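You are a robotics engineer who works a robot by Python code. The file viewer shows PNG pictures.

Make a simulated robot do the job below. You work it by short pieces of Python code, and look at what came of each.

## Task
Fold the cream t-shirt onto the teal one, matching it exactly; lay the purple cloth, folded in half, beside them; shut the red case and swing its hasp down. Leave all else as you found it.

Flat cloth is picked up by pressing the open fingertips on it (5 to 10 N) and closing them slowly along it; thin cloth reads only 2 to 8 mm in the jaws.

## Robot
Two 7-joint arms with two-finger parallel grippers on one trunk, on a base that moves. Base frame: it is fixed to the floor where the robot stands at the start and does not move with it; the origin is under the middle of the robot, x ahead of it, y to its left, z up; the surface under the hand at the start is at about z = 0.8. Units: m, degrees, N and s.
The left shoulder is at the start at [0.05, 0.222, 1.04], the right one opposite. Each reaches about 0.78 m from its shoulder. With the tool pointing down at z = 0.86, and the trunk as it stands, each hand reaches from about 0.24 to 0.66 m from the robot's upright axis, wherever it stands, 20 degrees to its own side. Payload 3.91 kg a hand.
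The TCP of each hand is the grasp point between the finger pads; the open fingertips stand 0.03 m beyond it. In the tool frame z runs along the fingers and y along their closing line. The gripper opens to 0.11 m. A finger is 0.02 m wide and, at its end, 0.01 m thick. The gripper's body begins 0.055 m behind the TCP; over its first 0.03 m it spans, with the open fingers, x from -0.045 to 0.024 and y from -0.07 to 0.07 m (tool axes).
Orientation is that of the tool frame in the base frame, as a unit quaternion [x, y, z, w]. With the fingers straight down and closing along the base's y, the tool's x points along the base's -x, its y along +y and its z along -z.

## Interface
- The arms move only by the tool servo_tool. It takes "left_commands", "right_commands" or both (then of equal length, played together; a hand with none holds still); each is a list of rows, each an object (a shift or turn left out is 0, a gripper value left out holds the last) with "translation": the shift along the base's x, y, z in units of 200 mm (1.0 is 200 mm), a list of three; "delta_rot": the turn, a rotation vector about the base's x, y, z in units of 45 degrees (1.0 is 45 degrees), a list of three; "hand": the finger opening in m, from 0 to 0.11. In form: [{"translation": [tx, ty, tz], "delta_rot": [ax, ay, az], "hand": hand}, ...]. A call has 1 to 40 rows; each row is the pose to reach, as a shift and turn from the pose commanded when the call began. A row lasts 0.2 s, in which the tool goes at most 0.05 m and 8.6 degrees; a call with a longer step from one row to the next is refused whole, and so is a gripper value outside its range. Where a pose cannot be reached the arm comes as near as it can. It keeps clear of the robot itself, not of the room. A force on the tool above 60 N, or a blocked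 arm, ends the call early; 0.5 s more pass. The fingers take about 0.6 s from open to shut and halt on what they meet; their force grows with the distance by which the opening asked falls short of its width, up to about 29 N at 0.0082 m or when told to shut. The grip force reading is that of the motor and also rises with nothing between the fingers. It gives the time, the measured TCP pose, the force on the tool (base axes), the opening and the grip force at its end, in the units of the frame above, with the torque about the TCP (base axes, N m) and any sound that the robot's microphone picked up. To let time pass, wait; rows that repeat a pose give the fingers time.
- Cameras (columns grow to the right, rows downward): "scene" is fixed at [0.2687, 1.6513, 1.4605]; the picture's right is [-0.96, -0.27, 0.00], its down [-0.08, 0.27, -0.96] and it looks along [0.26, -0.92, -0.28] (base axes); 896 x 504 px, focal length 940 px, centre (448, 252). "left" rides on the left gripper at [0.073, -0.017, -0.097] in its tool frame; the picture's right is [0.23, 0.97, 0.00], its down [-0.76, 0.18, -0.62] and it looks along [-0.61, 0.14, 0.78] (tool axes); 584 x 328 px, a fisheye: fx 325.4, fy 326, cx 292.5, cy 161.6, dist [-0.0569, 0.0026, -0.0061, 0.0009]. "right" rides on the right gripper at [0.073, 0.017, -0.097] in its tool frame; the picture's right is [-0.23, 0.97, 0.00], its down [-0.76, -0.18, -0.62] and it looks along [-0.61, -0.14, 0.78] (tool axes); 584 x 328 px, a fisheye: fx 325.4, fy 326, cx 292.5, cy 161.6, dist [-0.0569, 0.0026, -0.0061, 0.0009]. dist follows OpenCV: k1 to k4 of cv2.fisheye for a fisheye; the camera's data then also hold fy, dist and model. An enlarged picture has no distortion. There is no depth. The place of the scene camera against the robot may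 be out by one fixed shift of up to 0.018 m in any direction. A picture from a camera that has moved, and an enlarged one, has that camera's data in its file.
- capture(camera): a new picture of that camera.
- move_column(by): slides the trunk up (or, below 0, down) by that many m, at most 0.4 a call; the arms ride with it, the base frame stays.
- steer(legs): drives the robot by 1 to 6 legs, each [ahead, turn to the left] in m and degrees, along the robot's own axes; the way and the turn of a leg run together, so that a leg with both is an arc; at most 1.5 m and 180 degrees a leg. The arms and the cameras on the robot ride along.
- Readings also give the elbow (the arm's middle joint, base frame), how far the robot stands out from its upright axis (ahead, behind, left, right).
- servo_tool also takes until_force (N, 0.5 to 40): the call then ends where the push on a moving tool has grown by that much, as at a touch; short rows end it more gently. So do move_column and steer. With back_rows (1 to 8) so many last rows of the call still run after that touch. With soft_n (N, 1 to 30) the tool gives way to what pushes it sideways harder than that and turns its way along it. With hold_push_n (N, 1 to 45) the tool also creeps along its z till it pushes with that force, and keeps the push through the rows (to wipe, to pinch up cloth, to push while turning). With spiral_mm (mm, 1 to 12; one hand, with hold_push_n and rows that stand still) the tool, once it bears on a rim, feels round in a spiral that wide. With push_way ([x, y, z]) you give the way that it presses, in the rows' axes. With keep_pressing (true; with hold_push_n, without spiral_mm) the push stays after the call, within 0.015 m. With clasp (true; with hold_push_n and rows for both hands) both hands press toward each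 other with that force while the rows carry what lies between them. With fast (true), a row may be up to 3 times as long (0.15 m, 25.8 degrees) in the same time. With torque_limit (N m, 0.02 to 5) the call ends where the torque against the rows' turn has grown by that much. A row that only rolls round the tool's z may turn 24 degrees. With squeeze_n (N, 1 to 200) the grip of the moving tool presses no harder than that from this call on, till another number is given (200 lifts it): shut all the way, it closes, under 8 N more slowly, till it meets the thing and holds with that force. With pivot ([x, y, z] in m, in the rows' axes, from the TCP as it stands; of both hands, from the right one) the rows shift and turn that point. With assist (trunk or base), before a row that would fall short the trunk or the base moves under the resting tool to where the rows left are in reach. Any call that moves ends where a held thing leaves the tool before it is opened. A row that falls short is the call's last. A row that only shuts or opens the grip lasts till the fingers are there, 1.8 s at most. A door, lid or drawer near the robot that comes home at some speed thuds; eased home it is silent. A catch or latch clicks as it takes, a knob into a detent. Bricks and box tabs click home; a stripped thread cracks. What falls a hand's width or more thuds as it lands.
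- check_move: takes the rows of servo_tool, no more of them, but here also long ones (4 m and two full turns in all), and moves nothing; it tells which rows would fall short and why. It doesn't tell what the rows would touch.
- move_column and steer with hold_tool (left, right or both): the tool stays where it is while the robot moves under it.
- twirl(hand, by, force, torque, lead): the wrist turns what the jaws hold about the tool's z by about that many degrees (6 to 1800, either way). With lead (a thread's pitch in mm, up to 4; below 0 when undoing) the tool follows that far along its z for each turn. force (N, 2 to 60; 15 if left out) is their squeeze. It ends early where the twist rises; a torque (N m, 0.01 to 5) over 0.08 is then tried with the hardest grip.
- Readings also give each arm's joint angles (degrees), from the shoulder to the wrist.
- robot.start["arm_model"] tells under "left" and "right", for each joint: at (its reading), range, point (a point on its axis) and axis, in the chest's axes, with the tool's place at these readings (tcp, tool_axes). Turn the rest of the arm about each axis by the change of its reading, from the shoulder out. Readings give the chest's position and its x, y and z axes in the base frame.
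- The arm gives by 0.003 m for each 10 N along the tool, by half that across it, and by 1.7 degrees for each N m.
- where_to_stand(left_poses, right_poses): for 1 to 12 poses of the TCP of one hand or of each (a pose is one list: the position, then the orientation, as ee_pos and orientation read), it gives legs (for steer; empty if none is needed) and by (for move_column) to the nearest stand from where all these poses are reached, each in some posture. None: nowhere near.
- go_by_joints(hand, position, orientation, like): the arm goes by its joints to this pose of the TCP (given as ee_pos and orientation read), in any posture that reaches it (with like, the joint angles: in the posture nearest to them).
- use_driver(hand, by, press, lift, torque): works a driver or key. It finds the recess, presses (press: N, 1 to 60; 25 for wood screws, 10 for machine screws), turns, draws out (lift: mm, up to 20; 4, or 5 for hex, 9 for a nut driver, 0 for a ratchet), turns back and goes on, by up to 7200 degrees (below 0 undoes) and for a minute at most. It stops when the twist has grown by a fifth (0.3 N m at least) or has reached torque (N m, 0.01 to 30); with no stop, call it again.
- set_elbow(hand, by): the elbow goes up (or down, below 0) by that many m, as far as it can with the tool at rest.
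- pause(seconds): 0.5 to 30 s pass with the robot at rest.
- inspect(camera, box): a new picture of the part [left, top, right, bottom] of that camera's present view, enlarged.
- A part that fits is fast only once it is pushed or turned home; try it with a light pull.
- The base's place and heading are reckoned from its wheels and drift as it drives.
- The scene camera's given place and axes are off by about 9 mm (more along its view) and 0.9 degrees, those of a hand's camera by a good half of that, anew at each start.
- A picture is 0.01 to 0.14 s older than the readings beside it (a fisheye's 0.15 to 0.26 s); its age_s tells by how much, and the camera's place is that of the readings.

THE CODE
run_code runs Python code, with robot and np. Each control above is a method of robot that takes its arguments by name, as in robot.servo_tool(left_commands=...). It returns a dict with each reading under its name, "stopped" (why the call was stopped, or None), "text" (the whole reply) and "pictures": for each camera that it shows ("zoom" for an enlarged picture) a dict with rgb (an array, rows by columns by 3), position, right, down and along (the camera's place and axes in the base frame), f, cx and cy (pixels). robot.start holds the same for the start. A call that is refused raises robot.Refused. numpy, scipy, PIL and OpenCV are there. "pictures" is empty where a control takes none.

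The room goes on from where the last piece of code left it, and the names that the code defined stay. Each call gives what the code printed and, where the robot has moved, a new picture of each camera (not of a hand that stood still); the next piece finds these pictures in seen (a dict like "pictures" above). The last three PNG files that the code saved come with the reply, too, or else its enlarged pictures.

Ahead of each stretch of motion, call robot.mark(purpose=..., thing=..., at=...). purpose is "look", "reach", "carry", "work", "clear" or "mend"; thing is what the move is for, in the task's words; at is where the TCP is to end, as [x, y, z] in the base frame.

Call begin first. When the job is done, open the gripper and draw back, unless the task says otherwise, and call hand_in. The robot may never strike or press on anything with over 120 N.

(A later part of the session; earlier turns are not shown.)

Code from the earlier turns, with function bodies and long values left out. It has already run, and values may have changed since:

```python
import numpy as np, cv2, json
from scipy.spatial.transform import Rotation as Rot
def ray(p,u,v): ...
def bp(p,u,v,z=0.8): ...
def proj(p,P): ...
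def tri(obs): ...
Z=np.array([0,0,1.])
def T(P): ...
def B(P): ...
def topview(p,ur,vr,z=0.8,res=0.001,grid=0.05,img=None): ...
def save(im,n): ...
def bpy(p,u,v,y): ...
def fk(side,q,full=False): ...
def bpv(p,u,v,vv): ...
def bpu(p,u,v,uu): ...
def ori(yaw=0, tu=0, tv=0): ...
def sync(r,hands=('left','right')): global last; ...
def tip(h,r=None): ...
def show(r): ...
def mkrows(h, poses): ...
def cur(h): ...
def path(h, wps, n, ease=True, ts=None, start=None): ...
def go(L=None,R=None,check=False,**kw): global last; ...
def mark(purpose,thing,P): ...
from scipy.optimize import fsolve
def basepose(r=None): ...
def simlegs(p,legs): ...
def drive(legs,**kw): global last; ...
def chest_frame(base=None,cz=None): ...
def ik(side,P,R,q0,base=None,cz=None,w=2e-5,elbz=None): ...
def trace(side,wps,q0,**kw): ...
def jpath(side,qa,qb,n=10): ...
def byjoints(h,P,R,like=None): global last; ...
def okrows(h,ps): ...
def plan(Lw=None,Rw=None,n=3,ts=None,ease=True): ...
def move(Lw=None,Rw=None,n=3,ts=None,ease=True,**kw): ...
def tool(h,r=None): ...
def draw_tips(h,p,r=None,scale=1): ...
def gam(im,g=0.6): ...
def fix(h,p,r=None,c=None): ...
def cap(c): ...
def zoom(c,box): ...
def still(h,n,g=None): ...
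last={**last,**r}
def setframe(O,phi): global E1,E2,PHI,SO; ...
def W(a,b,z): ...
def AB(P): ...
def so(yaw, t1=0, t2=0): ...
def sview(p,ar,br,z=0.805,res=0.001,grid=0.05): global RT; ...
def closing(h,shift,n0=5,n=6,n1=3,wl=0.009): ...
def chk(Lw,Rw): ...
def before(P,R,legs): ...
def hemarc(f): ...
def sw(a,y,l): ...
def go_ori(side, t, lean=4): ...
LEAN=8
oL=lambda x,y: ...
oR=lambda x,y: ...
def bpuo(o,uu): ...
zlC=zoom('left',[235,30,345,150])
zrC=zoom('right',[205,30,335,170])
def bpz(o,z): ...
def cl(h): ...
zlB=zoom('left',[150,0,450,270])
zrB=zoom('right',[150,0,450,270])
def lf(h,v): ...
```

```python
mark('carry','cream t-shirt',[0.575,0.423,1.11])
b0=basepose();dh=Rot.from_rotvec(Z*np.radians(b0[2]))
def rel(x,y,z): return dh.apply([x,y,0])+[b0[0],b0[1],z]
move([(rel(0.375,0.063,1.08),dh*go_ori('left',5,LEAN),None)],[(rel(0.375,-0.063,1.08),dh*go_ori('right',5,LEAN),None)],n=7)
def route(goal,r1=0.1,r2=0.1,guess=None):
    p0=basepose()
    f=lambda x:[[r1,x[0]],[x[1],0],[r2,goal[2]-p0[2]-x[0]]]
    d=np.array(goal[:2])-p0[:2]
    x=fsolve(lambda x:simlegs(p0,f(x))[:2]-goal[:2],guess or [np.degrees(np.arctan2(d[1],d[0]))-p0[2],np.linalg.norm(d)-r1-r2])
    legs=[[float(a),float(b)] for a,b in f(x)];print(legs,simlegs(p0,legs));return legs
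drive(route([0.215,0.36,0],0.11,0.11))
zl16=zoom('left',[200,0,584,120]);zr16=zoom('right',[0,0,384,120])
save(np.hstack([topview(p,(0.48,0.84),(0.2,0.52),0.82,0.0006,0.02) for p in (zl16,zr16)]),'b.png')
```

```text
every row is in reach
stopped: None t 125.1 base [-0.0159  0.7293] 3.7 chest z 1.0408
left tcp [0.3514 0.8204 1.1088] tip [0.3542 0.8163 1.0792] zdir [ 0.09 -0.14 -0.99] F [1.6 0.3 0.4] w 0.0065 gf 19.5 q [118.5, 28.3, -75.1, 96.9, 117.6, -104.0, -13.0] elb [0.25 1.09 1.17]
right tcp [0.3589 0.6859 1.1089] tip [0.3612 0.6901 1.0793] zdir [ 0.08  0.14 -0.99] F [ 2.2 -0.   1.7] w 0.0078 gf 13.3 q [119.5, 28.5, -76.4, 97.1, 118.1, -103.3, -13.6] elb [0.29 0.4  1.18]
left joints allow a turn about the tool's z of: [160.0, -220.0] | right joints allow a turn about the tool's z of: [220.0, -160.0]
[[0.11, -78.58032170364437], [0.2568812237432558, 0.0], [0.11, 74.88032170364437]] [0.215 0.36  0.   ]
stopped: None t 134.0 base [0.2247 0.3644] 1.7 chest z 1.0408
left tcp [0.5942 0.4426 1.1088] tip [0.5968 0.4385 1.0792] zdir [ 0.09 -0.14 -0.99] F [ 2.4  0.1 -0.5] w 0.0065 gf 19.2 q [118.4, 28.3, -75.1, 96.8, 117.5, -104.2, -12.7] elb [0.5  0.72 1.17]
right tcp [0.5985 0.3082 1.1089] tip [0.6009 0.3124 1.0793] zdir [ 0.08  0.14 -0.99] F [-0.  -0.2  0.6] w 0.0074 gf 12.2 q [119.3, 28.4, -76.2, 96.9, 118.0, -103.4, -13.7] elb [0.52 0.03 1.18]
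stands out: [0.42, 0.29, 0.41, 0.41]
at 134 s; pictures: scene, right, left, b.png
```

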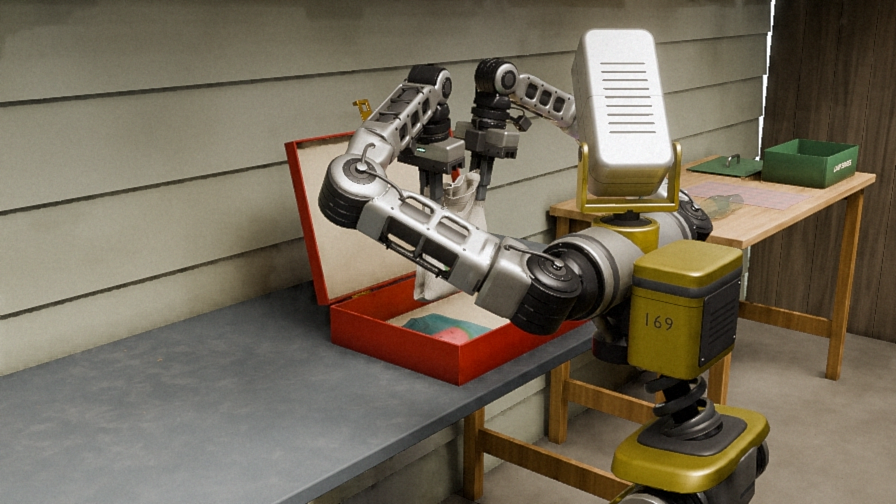

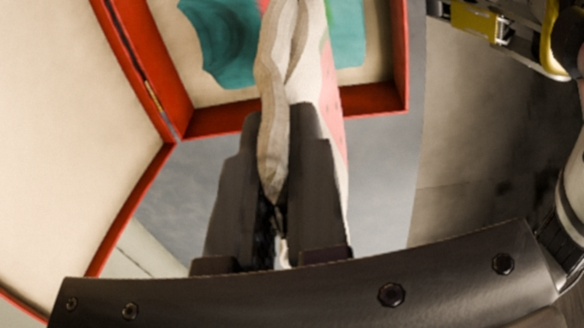

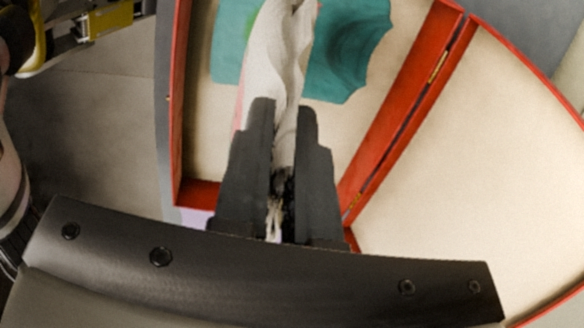

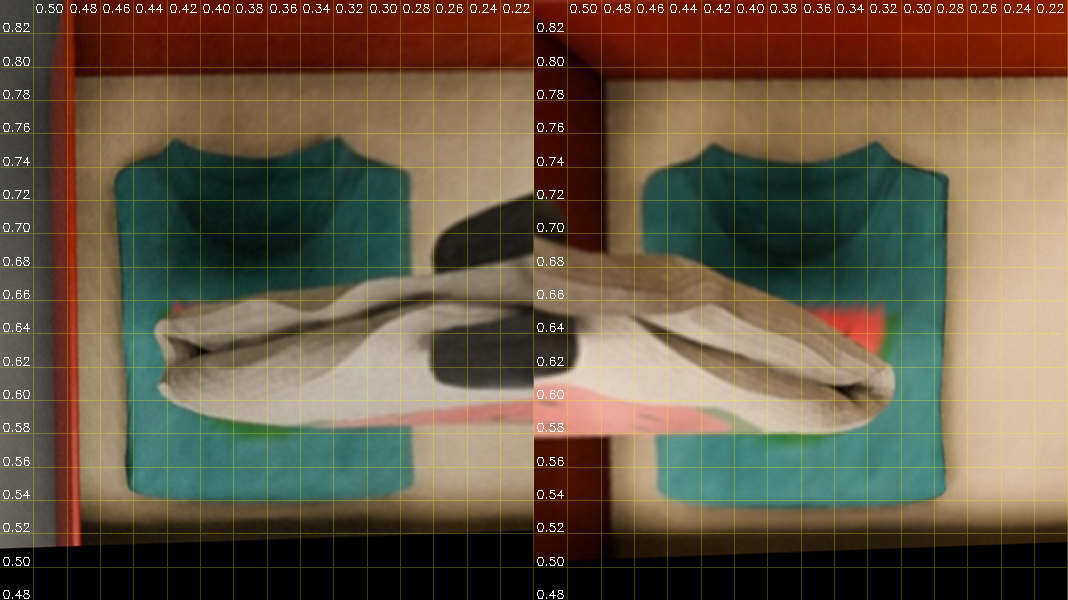

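```python
mark('carry','cream t-shirt',[0.70,0.43,0.87])
def both(u,z,t,dv=0,g=None): return ([u,0.426+dv,z],go_ori('left',t,LEAN),g),([u,0.300+dv,z],go_ori('right',t,LEAN),g)
w=[both(0.555,1.05,1),both(0.542,1.003,-2)]
move([a for a,b in w],[b for a,b in w],n=9)
zl17=zoom('left',[150,0,450,30]);zr17=zoom('right',[130,0,430,30])
save(np.hstack([topview(p,(0.47,0.66),(0.22,0.50),0.825,0.0005,0.02) for p in (zl17,zr17)]),'b.png')
save(gam(np.hstack([zl17['rgb'],zr17['rgb']]),0.8),'a.png')
```

```text
every row is in reach
stopped: None t 136.8 base [0.2247 0.3644] 1.7 chest z 1.0415
left tcp [0.5423 0.4295 1.0331] tip [0.5414 0.4253 1.0034] zdir [-0.03 -0.14 -0.99] F [-0.  -0.7  1.2] w 0.0065 gf 19.2 q [111.6, 30.9, -77.0, 112.8, 119.5, -96.0, -3.9] elb [0.51 0.73 1.14]
right tcp [0.5422 0.295  1.0326] tip [0.5412 0.2992 1.0029] zdir [-0.03  0.14 -0.99] F [ 0.2 -0.2  1.5] w 0.0074 gf 12.2 q [112.9, 35.9, -78.0, 116.0, 120.8, -95.6, -2.2] elb [ 0.52 -0.01  1.14]
left joints allow a turn about the tool's z of: [170.0, -210.0] | right joints allow a turn about the tool's z of: [210.0, -180.0]
at 137 s; pictures: scene, right, left, b.png, a.png
```

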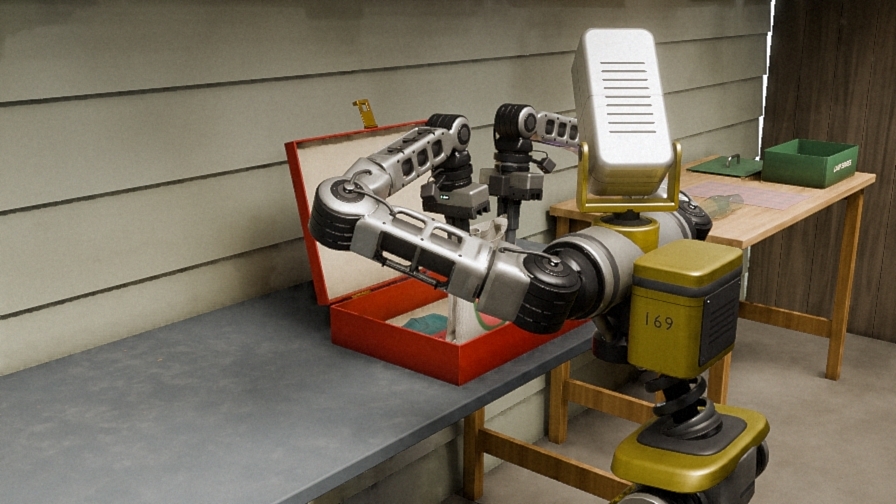

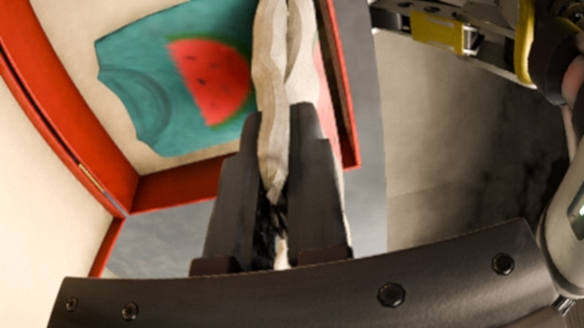

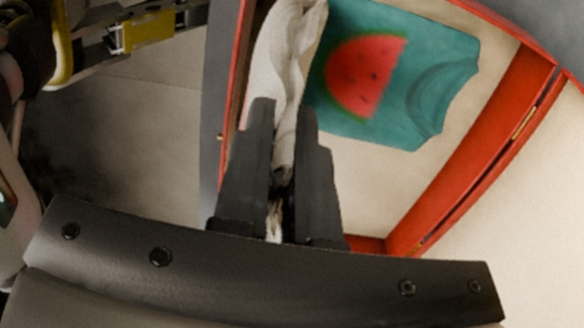

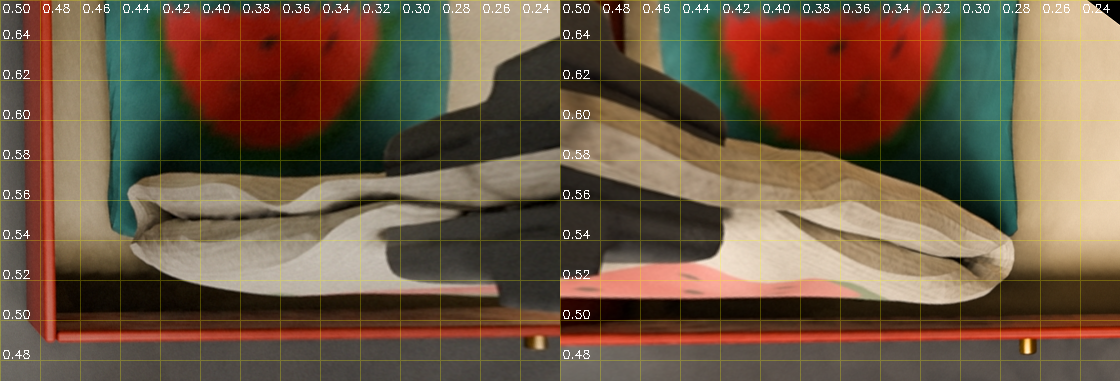

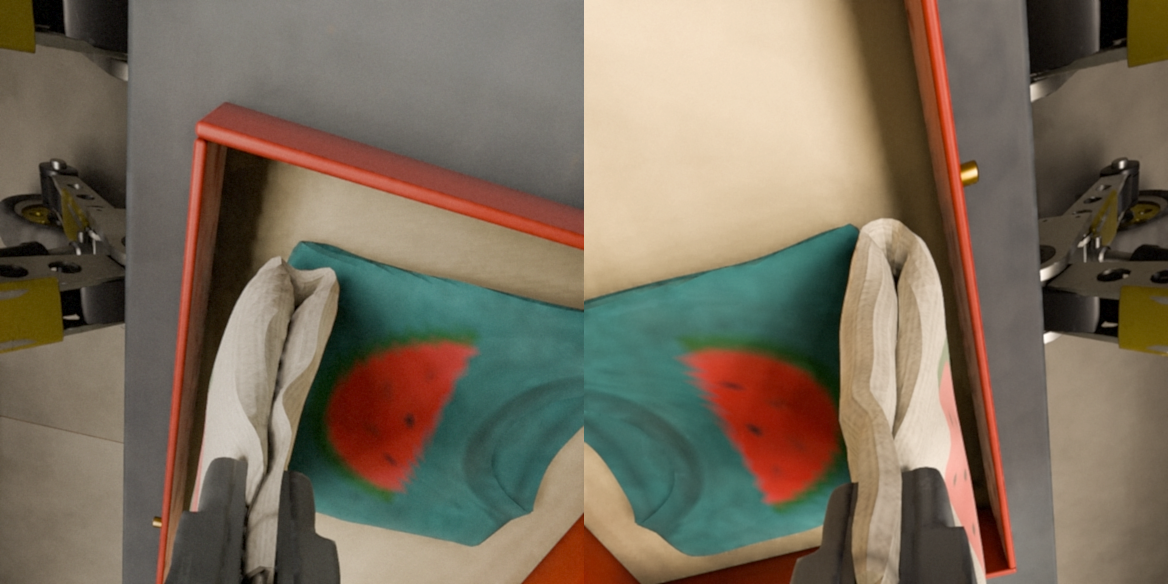

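```python
def pair(u,z,t,yaw=0,dv=0,g=None,half=0.063):
    Ry=Rot.from_rotvec(Z*np.radians(yaw));c=np.array([u,0.363+dv,z])
    return (c+Ry.apply([0,half,0]),Ry*go_ori('left',t,LEAN),g),(c+Ry.apply([0,-half,0]),Ry*go_ori('right',t,LEAN),g)
def mv2(w,**kw): return move([a for a,b in w],[b for a,b in w],**kw)
mv2([pair(0.548,0.992,-10,6,0.001)],n=5)
zl17=zoom('left',[200,0,400,10]);zr17=zoom('right',[180,0,380,10])
save(np.hstack([topview(p,(0.47,0.66),(0.22,0.50),0.825,0.0005,0.02) for p in (zl17,zr17)]),'b.png')
save(gam(np.hstack([zl17['rgb'],zr17['rgb']]),0.8),'a.png')
```

```text
every row is in reach
stopped: None t 138.3 base [0.2247 0.3644] 1.7 chest z 1.0415
left tcp [0.5453 0.4311 1.0213] tip [0.5406 0.4263 0.9921] zdir [-0.16 -0.16 -0.97] F [1.4 0.2 0.7] w 0.0065 gf 19.1 q [108.6, 31.2, -78.5, 109.5, 123.2, -96.1, -0.5] elb [0.51 0.73 1.13]
right tcp [0.559  0.2973 1.021 ] tip [0.5535 0.3009 0.9917] zdir [-0.18  0.12 -0.98] F [ 0.6 -0.1  1.8] w 0.0074 gf 12.2 q [108.3, 33.4, -78.9, 108.2, 123.3, -99.0, -11.8] elb [0.53 0.   1.13]
left joints allow a turn about the tool's z of: [180.0, -210.0] | right joints allow a turn about the tool's z of: [220.0, -160.0]
at 138 s; pictures: scene, right, left, b.png, a.png
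```

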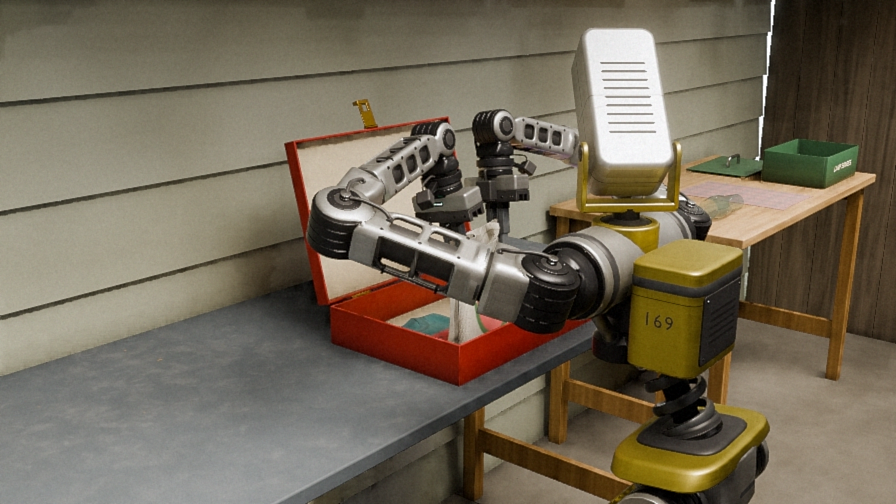

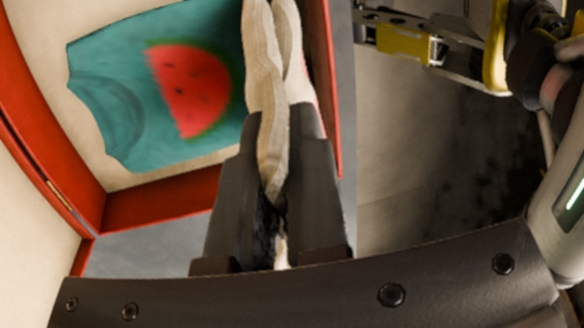

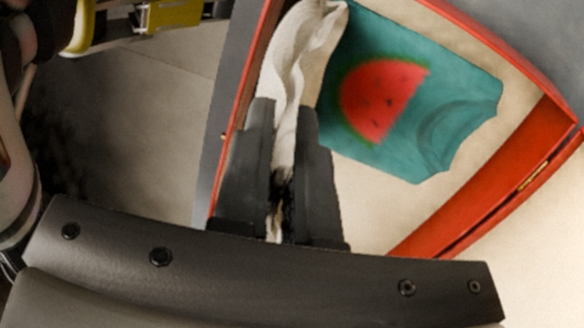

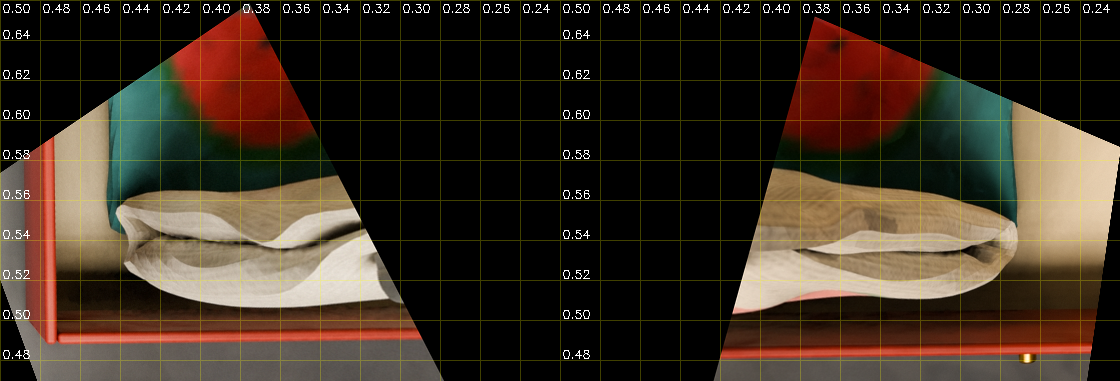

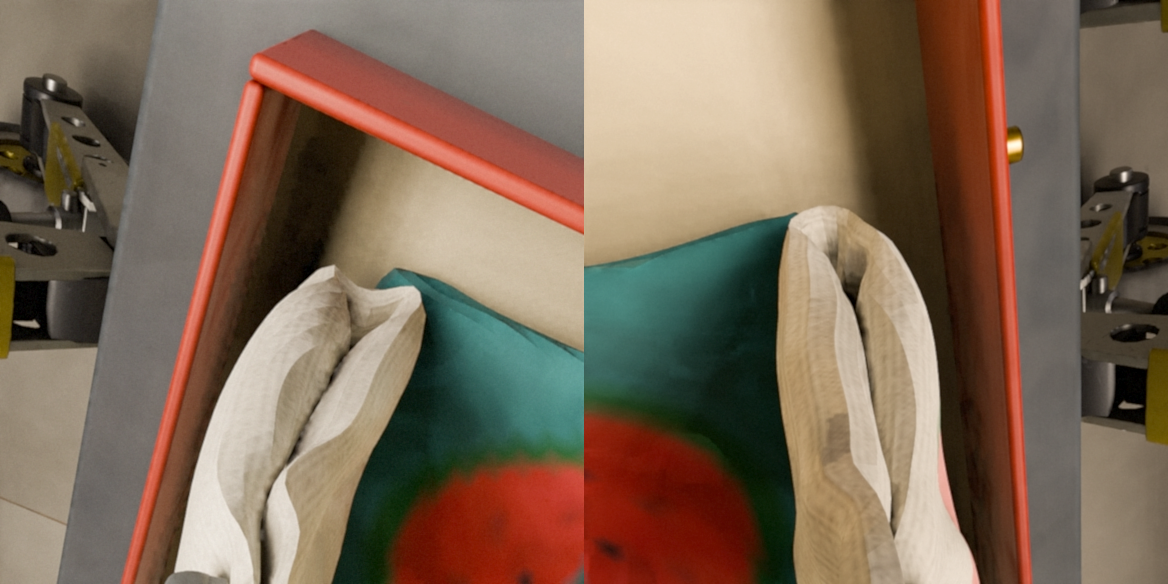

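```python
w=[pair(0.539,0.996,-10,6,0.001),pair(0.548,0.986,-12,5,0.001),pair(0.588,0.978,-18,4,0.001),pair(0.637,0.952,-24,2,0.001),pair(0.673,0.911,-25,0,0.001)]
mv2(w,n=18,ts=[1,2,3.5,5.2,7])
zl17=zoom('left',[20,0,420,60]);zr17=zoom('right',[160,0,560,60])
save(np.hstack([topview(p,(0.47,0.80),(0.22,0.50),0.83,0.0005,0.02) for p in (zl17,zr17)]),'b.png')
save(gam(np.hstack([zl17['rgb'],zr17['rgb']]),0.8),'a.png')
```

```text
every row is in reach
stopped: None t 142.6 base [0.2247 0.3644] 1.7 chest z 1.0408
left tcp [0.6842 0.4306 0.9382] tip [0.6719 0.4265 0.9112] zdir [-0.41 -0.14 -0.9 ] F [ 2.1 -0.5  0.2] w 0.0065 gf 18.8 q [95.5, 15.4, -85.5, 64.8, 117.0, -106.8, -34.8] elb [0.56 0.66 1.07]
right tcp [0.685  0.2964 0.9378] tip [0.6726 0.3008 0.9108] zdir [-0.41  0.14 -0.9 ] F [1.9 0.3 0.9] w 0.0074 gf 12.2 q [95.7, 21.5, -86.1, 69.9, 118.2, -105.6, -32.8] elb [0.57 0.06 1.07]
left joints allow a turn about the tool's z of: [140.0, -230.0] | right joints allow a turn about the tool's z of: [230.0, -140.0]
at 143 s; pictures: scene, right, left, b.png, a.png
```

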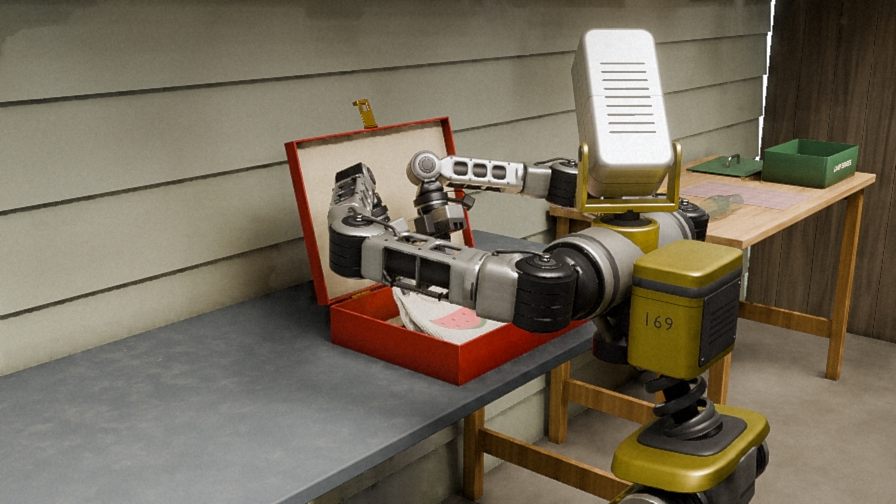

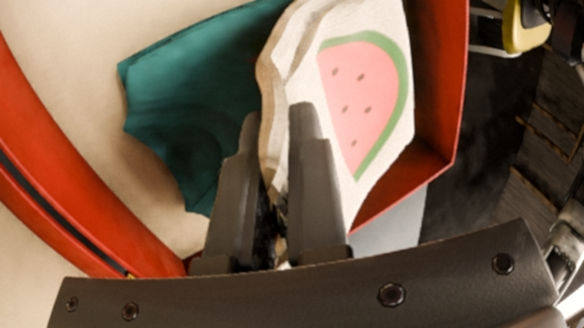

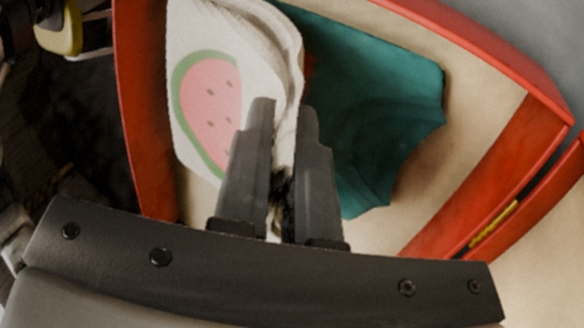

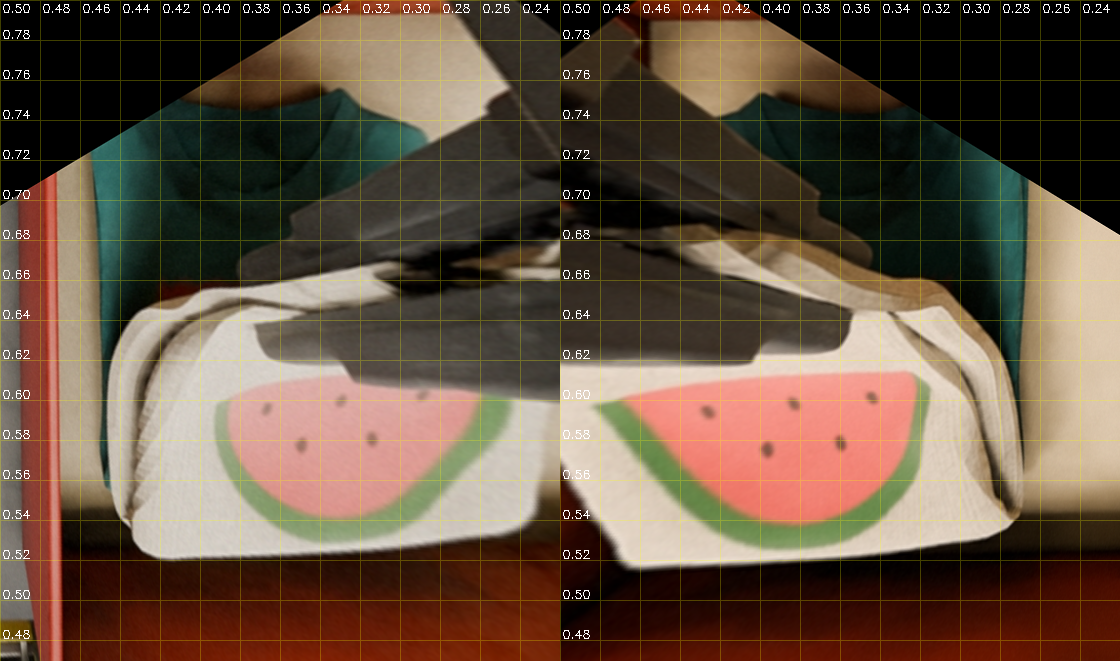

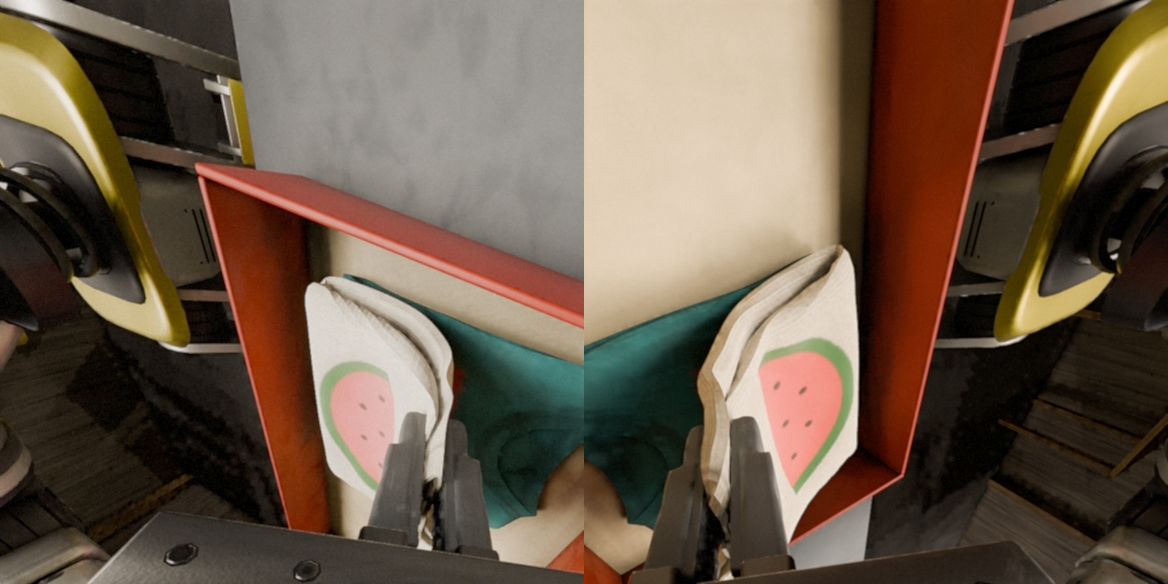

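```python
for n,o in dict(leftTop=[(zl17,318,284),(zr17,858-584,452)],rightTop=[(zl17,330,472),(zr17,848-584,252)],seed=[(zl17,363,437),(zr17,803-584,422)]).items():
    X,e=tri(o);print(n,T(X),np.round(e,4))
w=[pair(0.690,0.875,-25,-0.5,0.001),pair(0.696,0.841,-24,-1,0.001)]
mv2(w,n=8)
zl18=zoom('left',[20,0,460,120]);zr18=zoom('right',[120,0,560,120])
save(np.hstack([topview(p,(0.47,0.80),(0.22,0.50),0.84,0.0005,0.02) for p in (zl18,zr18)]),'b.png')
save(gam(np.hstack([zl18['rgb'],zr18['rgb']]),0.8),'a.png')
save(zoom('scene',[340,230,540,350])['rgb'],'c.png')
```

```text
leftTop [0.5426 0.4398 0.8494] [0.0073 0.0073]
rightTop [0.5581 0.2679 0.854 ] [0.0006 0.0006]
seed [0.6055 0.3548 0.8684] [0.0004 0.0004]
every row is in reach
stopped: None t 144.8 base [0.2247 0.3644] 1.7 chest z 1.0401
left tcp [0.7082 0.4307 0.8693] tip [0.6959 0.4267 0.8422] zdir [-0.41 -0.13 -0.9 ] F [1.2 1.4 2.6] w 0.0065 gf 19.1 q [90.6, 11.8, -91.1, 56.7, 113.6, -101.6, -43.9] elb [0.56 0.64 1.04]
right tcp [0.7064 0.2965 0.8694] tip [0.6942 0.301  0.8424] zdir [-0.41  0.15 -0.9 ] F [2.5 1.2 5.6] w 0.0078 gf 12.9 q [90.4, 19.3, -90.6, 64.2, 114.3, -99.5, -38.6] elb [0.57 0.07 1.04]
left joints allow a turn about the tool's z of: [130.0, -230.0] | right joints allow a turn about the tool's z of: [230.0, -130.0]
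at 146 s; pictures: scene, right, left, b.png, a.png, c.png
```

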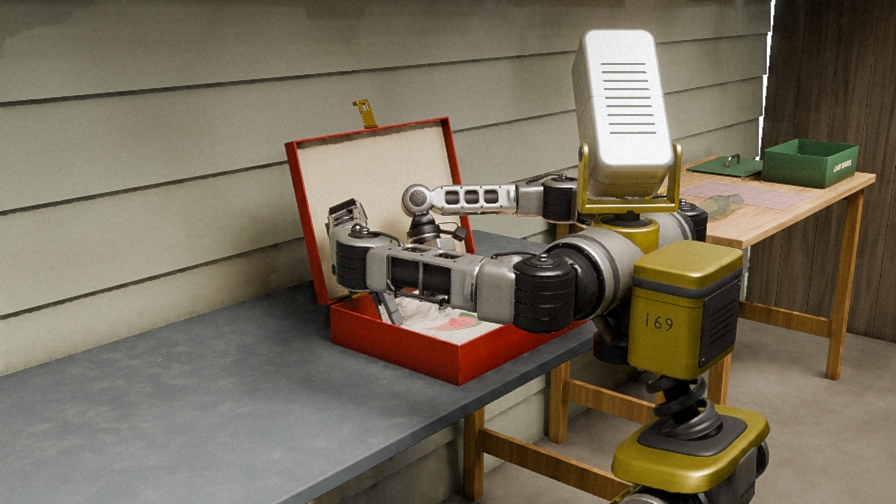

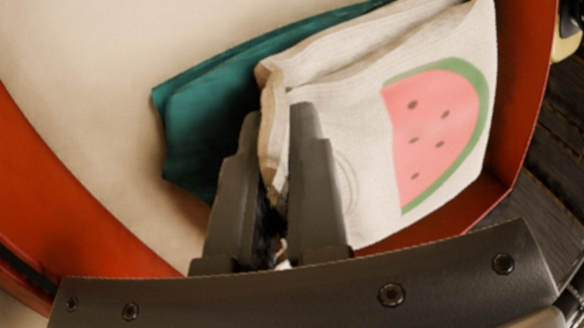

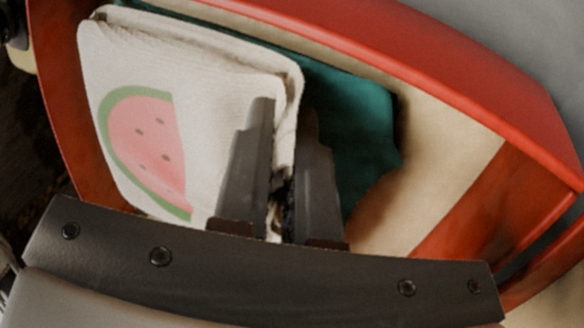

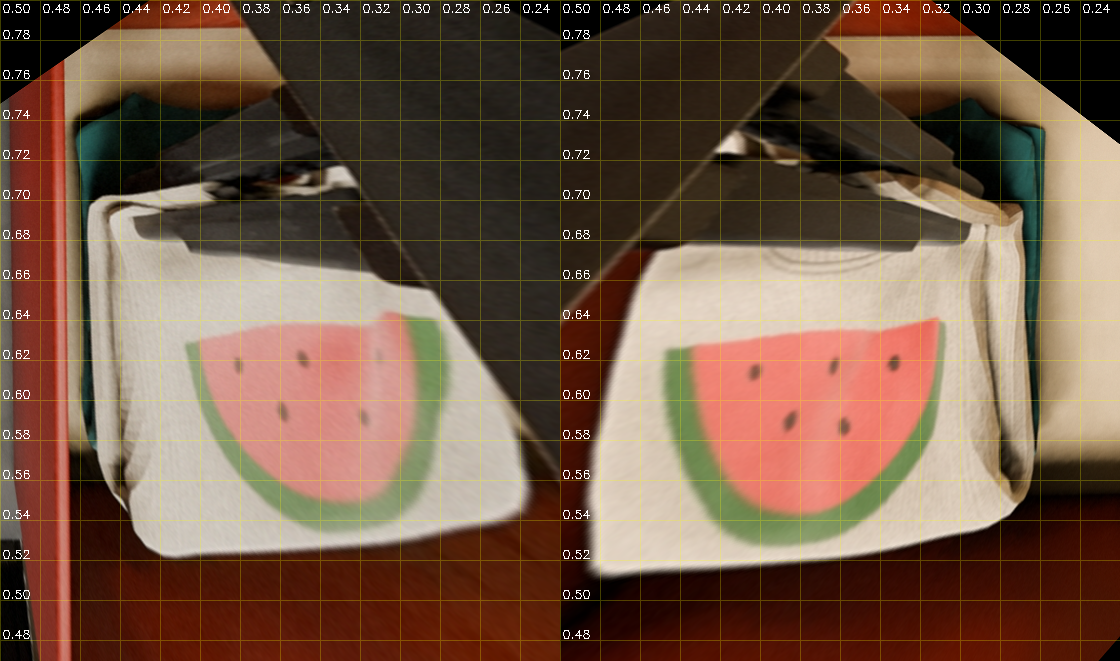

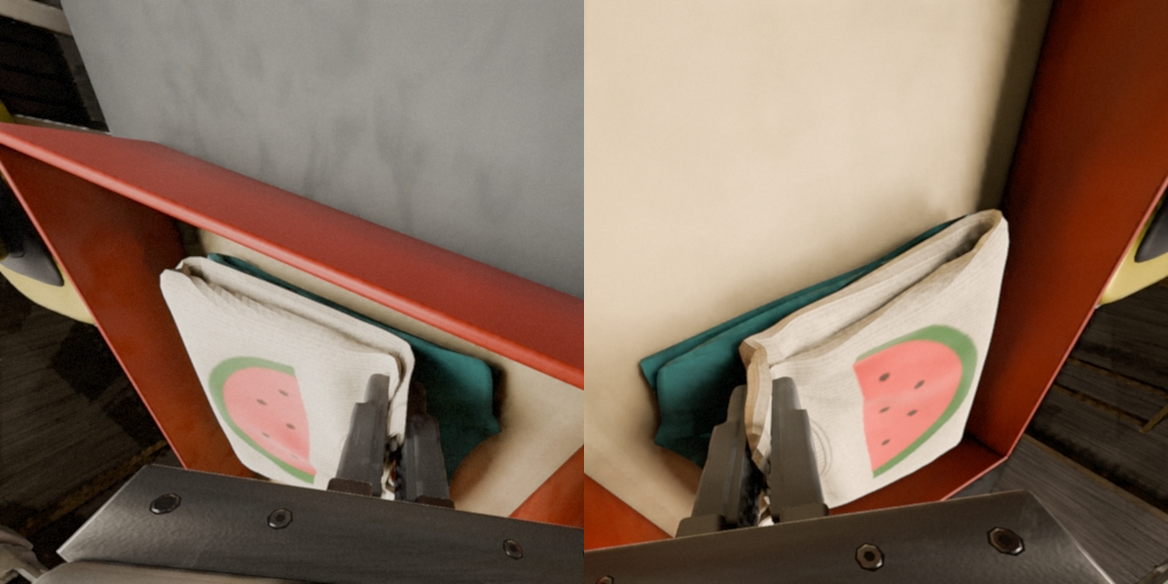

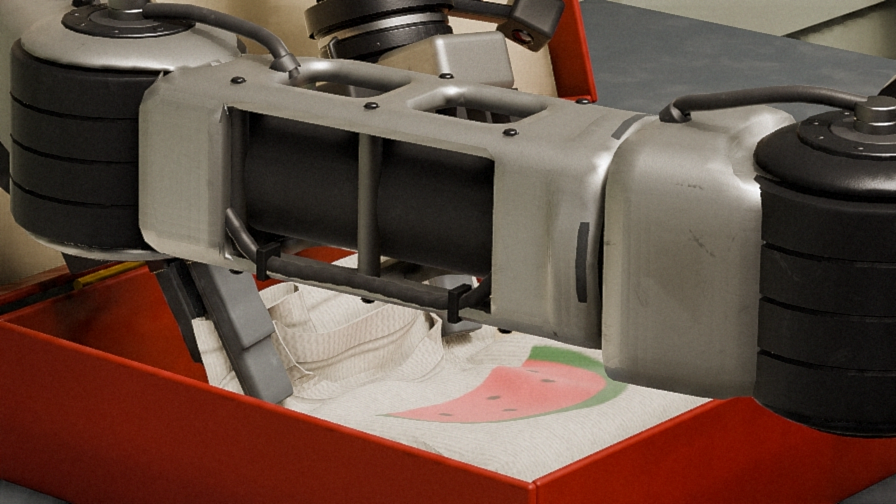

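```python
mark('clear','cream t-shirt',[0.70,0.43,1.0])
w=[pair(0.708,0.852,-18,0,0.001,0.03),pair(0.735,0.858,-5,0,0.001,0.028),pair(0.762,0.859,8,0,0.001,0.022),pair(0.755,0.90,10,0,0.001,0.03),pair(0.68,0.97,3,0,0.001,0.06,half=0.075)]
mv2(w,n=20,ts=[1.5,2.8,4.1,5,6.6],squeeze_n=200)
zl19=zoom('left',[80,0,460,120]);zr19=zoom('right',[120,0,500,120])
save(np.hstack([topview(p,(0.47,0.82),(0.22,0.50),0.835,0.0005,0.02) for p in (zl19,zr19)]),'b.png')
save(gam(np.hstack([zl19['rgb'],zr19['rgb']]),0.8),'a.png')
save(zoom('scene',[340,260,540,370])['rgb'],'c.png')
```

```text
every row is in reach
stopped: None t 150.8 base [0.2247 0.3644] 1.7 chest z 1.04
left tcp [0.6774 0.4425 1.0005] tip [0.679  0.4384 0.9708] zdir [ 0.05 -0.14 -0.99] F [ 1.8 -0.5  0.4] w 0.0595 gf 0.1 q [106.2, 26.7, -84.0, 90.0, 105.7, -94.6, -25.9] elb [0.53 0.71 1.12]
right tcp [0.6774 0.2849 0.9999] tip [0.679  0.289  0.9702] zdir [ 0.05  0.14 -0.99] F [ 0.1  0.3 -0.8] w 0.0597 gf 0.1 q [107.4, 31.9, -85.4, 94.0, 106.4, -94.0, -23.9] elb [0.54 0.01 1.12]
left joints allow a turn about the tool's z of: [140.0, -230.0] | right joints allow a turn about the tool's z of: [220.0, -150.0]
at 151 s; pictures: scene, right, left, b.png, a.png, c.png
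```

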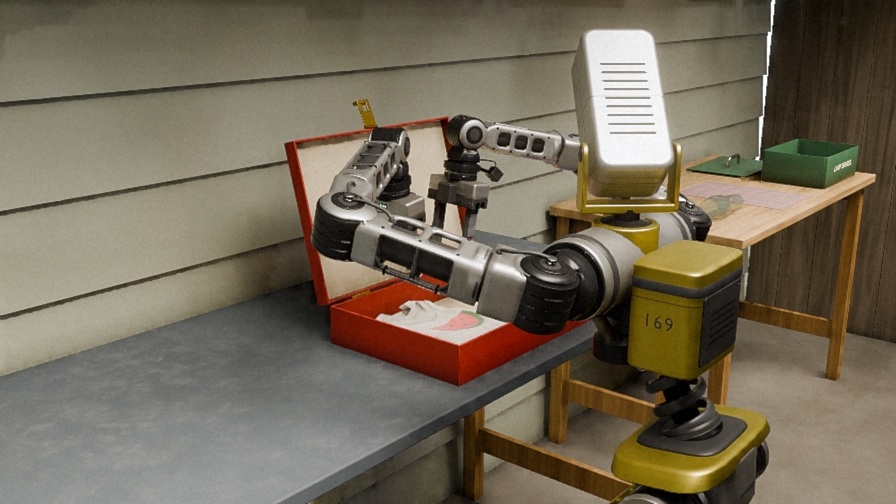

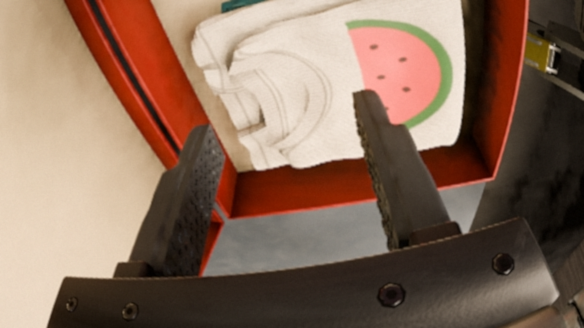

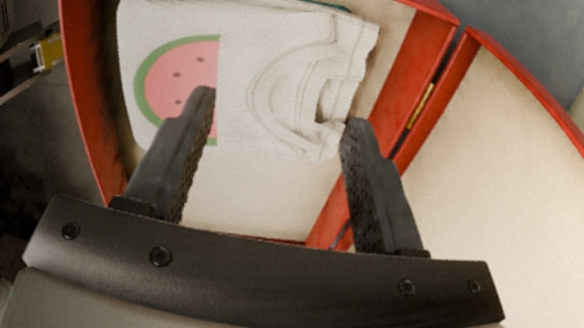

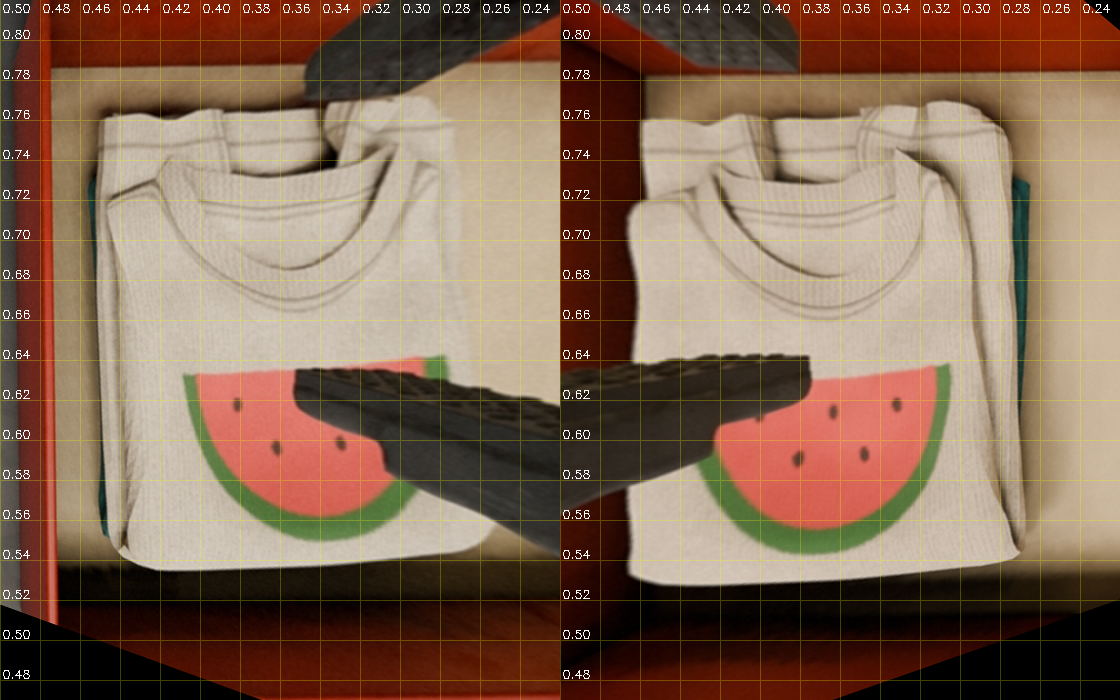

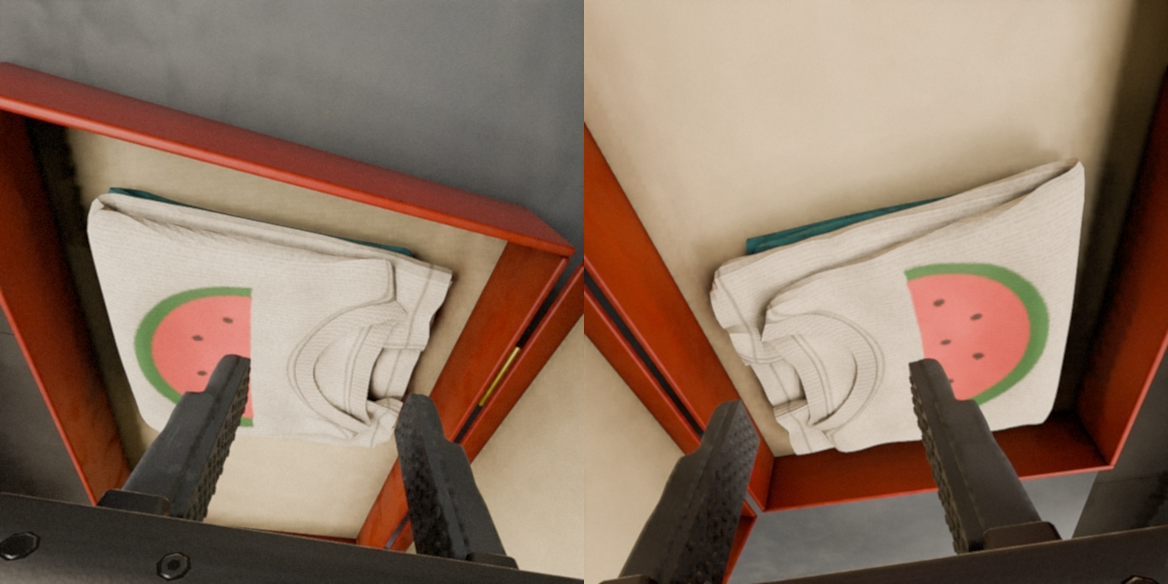

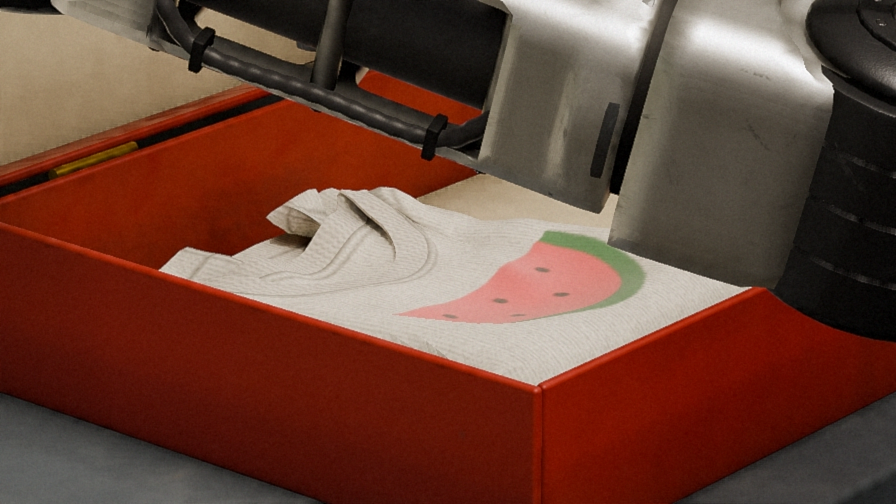

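```python
zlE=zoom('left',[240,0,420,180]);zrE=zoom('right',[160,0,340,180])
save(gam(np.hstack([zlE['rgb'],zrE['rgb']]),0.9),'a.png')
for n,o in dict(seedL=[(zl19,228,320),(zr19,940-584,368)],seedLow=[(zl19,197,338),(zr19,978-584,355)],neckFront=[(zl19,315,378),(zr19,857-584,378)],collarTipL=[(zl19,408,316),(zr19,803-584,425)],hemL=[(zl19,453,272),(zr19,792-584,452)],shL=[(zl19,391,264),(zr19,838-584,452)],foldL=[(zl19,92,205),(zr19,1047-584,421)]).items():
    X,e=tri(o);print(n,T(X),np.round(e,4))
```

```text
seedL [0.619  0.3836 0.8385] [0.0002 0.0002]
seedLow [0.5968 0.3702 0.8483] [0.0027 0.0027]
neckFront [0.6831 0.3633 0.8595] [0.0027 0.0027]
collarTipL [0.7403 0.4166 0.8413] [0.0012 0.0012]
hemL [0.7605 0.4506 0.8389] [0.0006 0.0006]
shL [0.7158 0.4497 0.8488] [0.0006 0.0006]
foldL [0.5441 0.4427 0.8529] [0.0052 0.0052]
at 151 s; pictures: a.png
```

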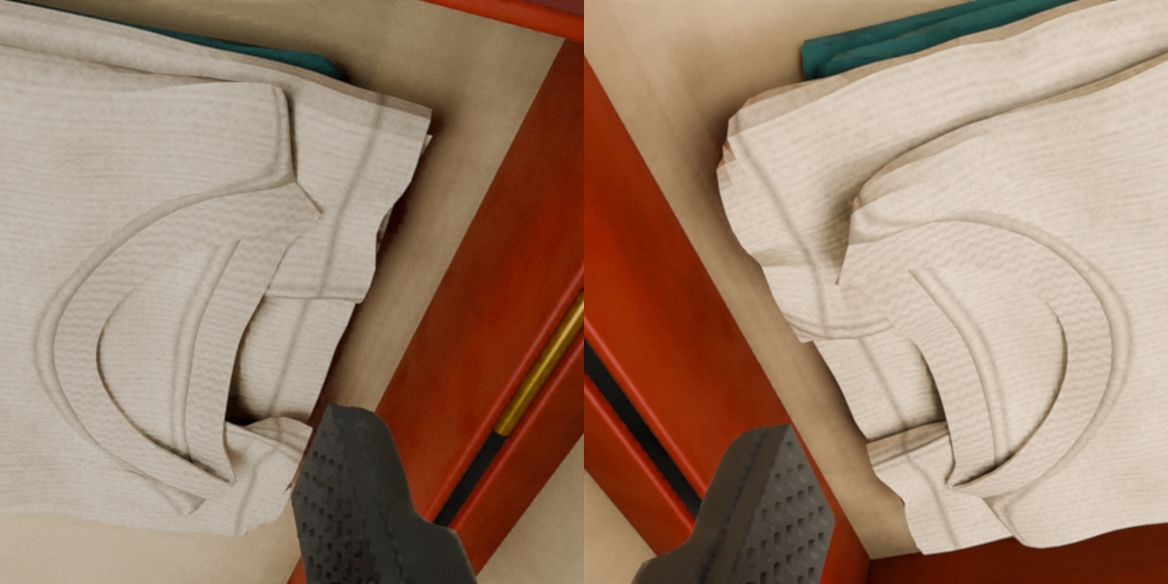

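```python
goal=[0.28,0.10,-45]
legs=route(goal,0.05,0.05,[-85,0.18])
PLh,RLh=before([0.735,-0.176,0.98],ori(0),legs);PRh,RRh=before([0.51,-0.176,0.98],ori(0),legs);print(PLh,PRh)
sync(last)
mark('reach','purple cloth',[0.735,-0.176,1.01])
move([([0.70,0.50,0.985],ori(-25),None),(PLh,RLh,0.04)],[([0.63,0.30,0.98],ori(70),None),(PRh,RRh,0.04)])
drive(legs)
zl20=zoom('left',[60,0,520,200]);zr20=zoom('right',[60,0,520,200])
save(np.hstack([topview(p,(0.44,0.82),(-0.36,0.02),0.801,0.0006,0.02) for p in (zl20,zr20)]),'b.png')
```

```text
[[0.05, -90.5868743074949], [0.18850038449370438, 0.0], [0.05, 43.88687430749489]] [  0.28   0.1  -45.  ]
[0.7376 0.5062 0.98  ] [0.5833 0.3425 0.98  ]
every row is in reach
stopped: None t 156.2 base [0.2247 0.3644] 1.7 chest z 1.0413
left tcp [0.737  0.5063 1.0092] tip [0.737  0.5064 0.9792] zdir [-0.  0. -1.] F [ 1.3 -0.1  0.8] w 0.0403 gf 0.1 q [114.4, 23.1, -99.8, 70.4, 111.0, -97.7, 91.6] elb [0.52 0.69 1.15]
right tcp [0.5831 0.3421 1.0094] tip [0.5832 0.3421 0.9794] zdir [ 0.  0. -1.] F [ 3.1 -1.6  1.5] w 0.0416 gf 0.1 q [116.4, 21.9, -89.0, 103.5, 116.3, -94.5, 37.6] elb [0.54 0.06 1.17]
left joints allow a turn about the tool's z of: [260.0, -80.0] | right joints allow a turn about the tool's z of: [170.0, -210.0]
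stopped: stopped in leg 3: the robot was blocked (the scanner: something stands in the base's way); the commanded pose is now the measured one t 167.3 base [0.2725 0.113 ] -59.7 chest z 1.0413
left tcp [ 0.6413 -0.2692  1.0094] tip [ 0.6413 -0.2691  0.9794] zdir [ 0.  0. -1.] F [ 1.2 -1.3  1.9] w 0.0403 gf 0.1 q [114.2, 23.0, -99.6, 70.3, 110.8, -97.8, 91.5] elb [0.7  0.01 1.15]
right tcp [ 0.4239 -0.2116  1.0093] tip [ 0.4239 -0.2116  0.9793] zdir [-0.  0. -1.] F [ 0.4 -0.7  1.4] w 0.0416 gf 0.1 q [116.3, 21.9, -89.0, 103.4, 116.4, -94.5, 37.5] elb [ 0.15 -0.31  1.17]
stands out: [0.57, 0.29, 0.39, 0.37] | stops so far: 1 | stopped in leg 3: the robot was blocked (the scanner: something stands in the base's way); the commanded pose is now the measured one
at 167 s; pictures: scene, right, left, b.png
```

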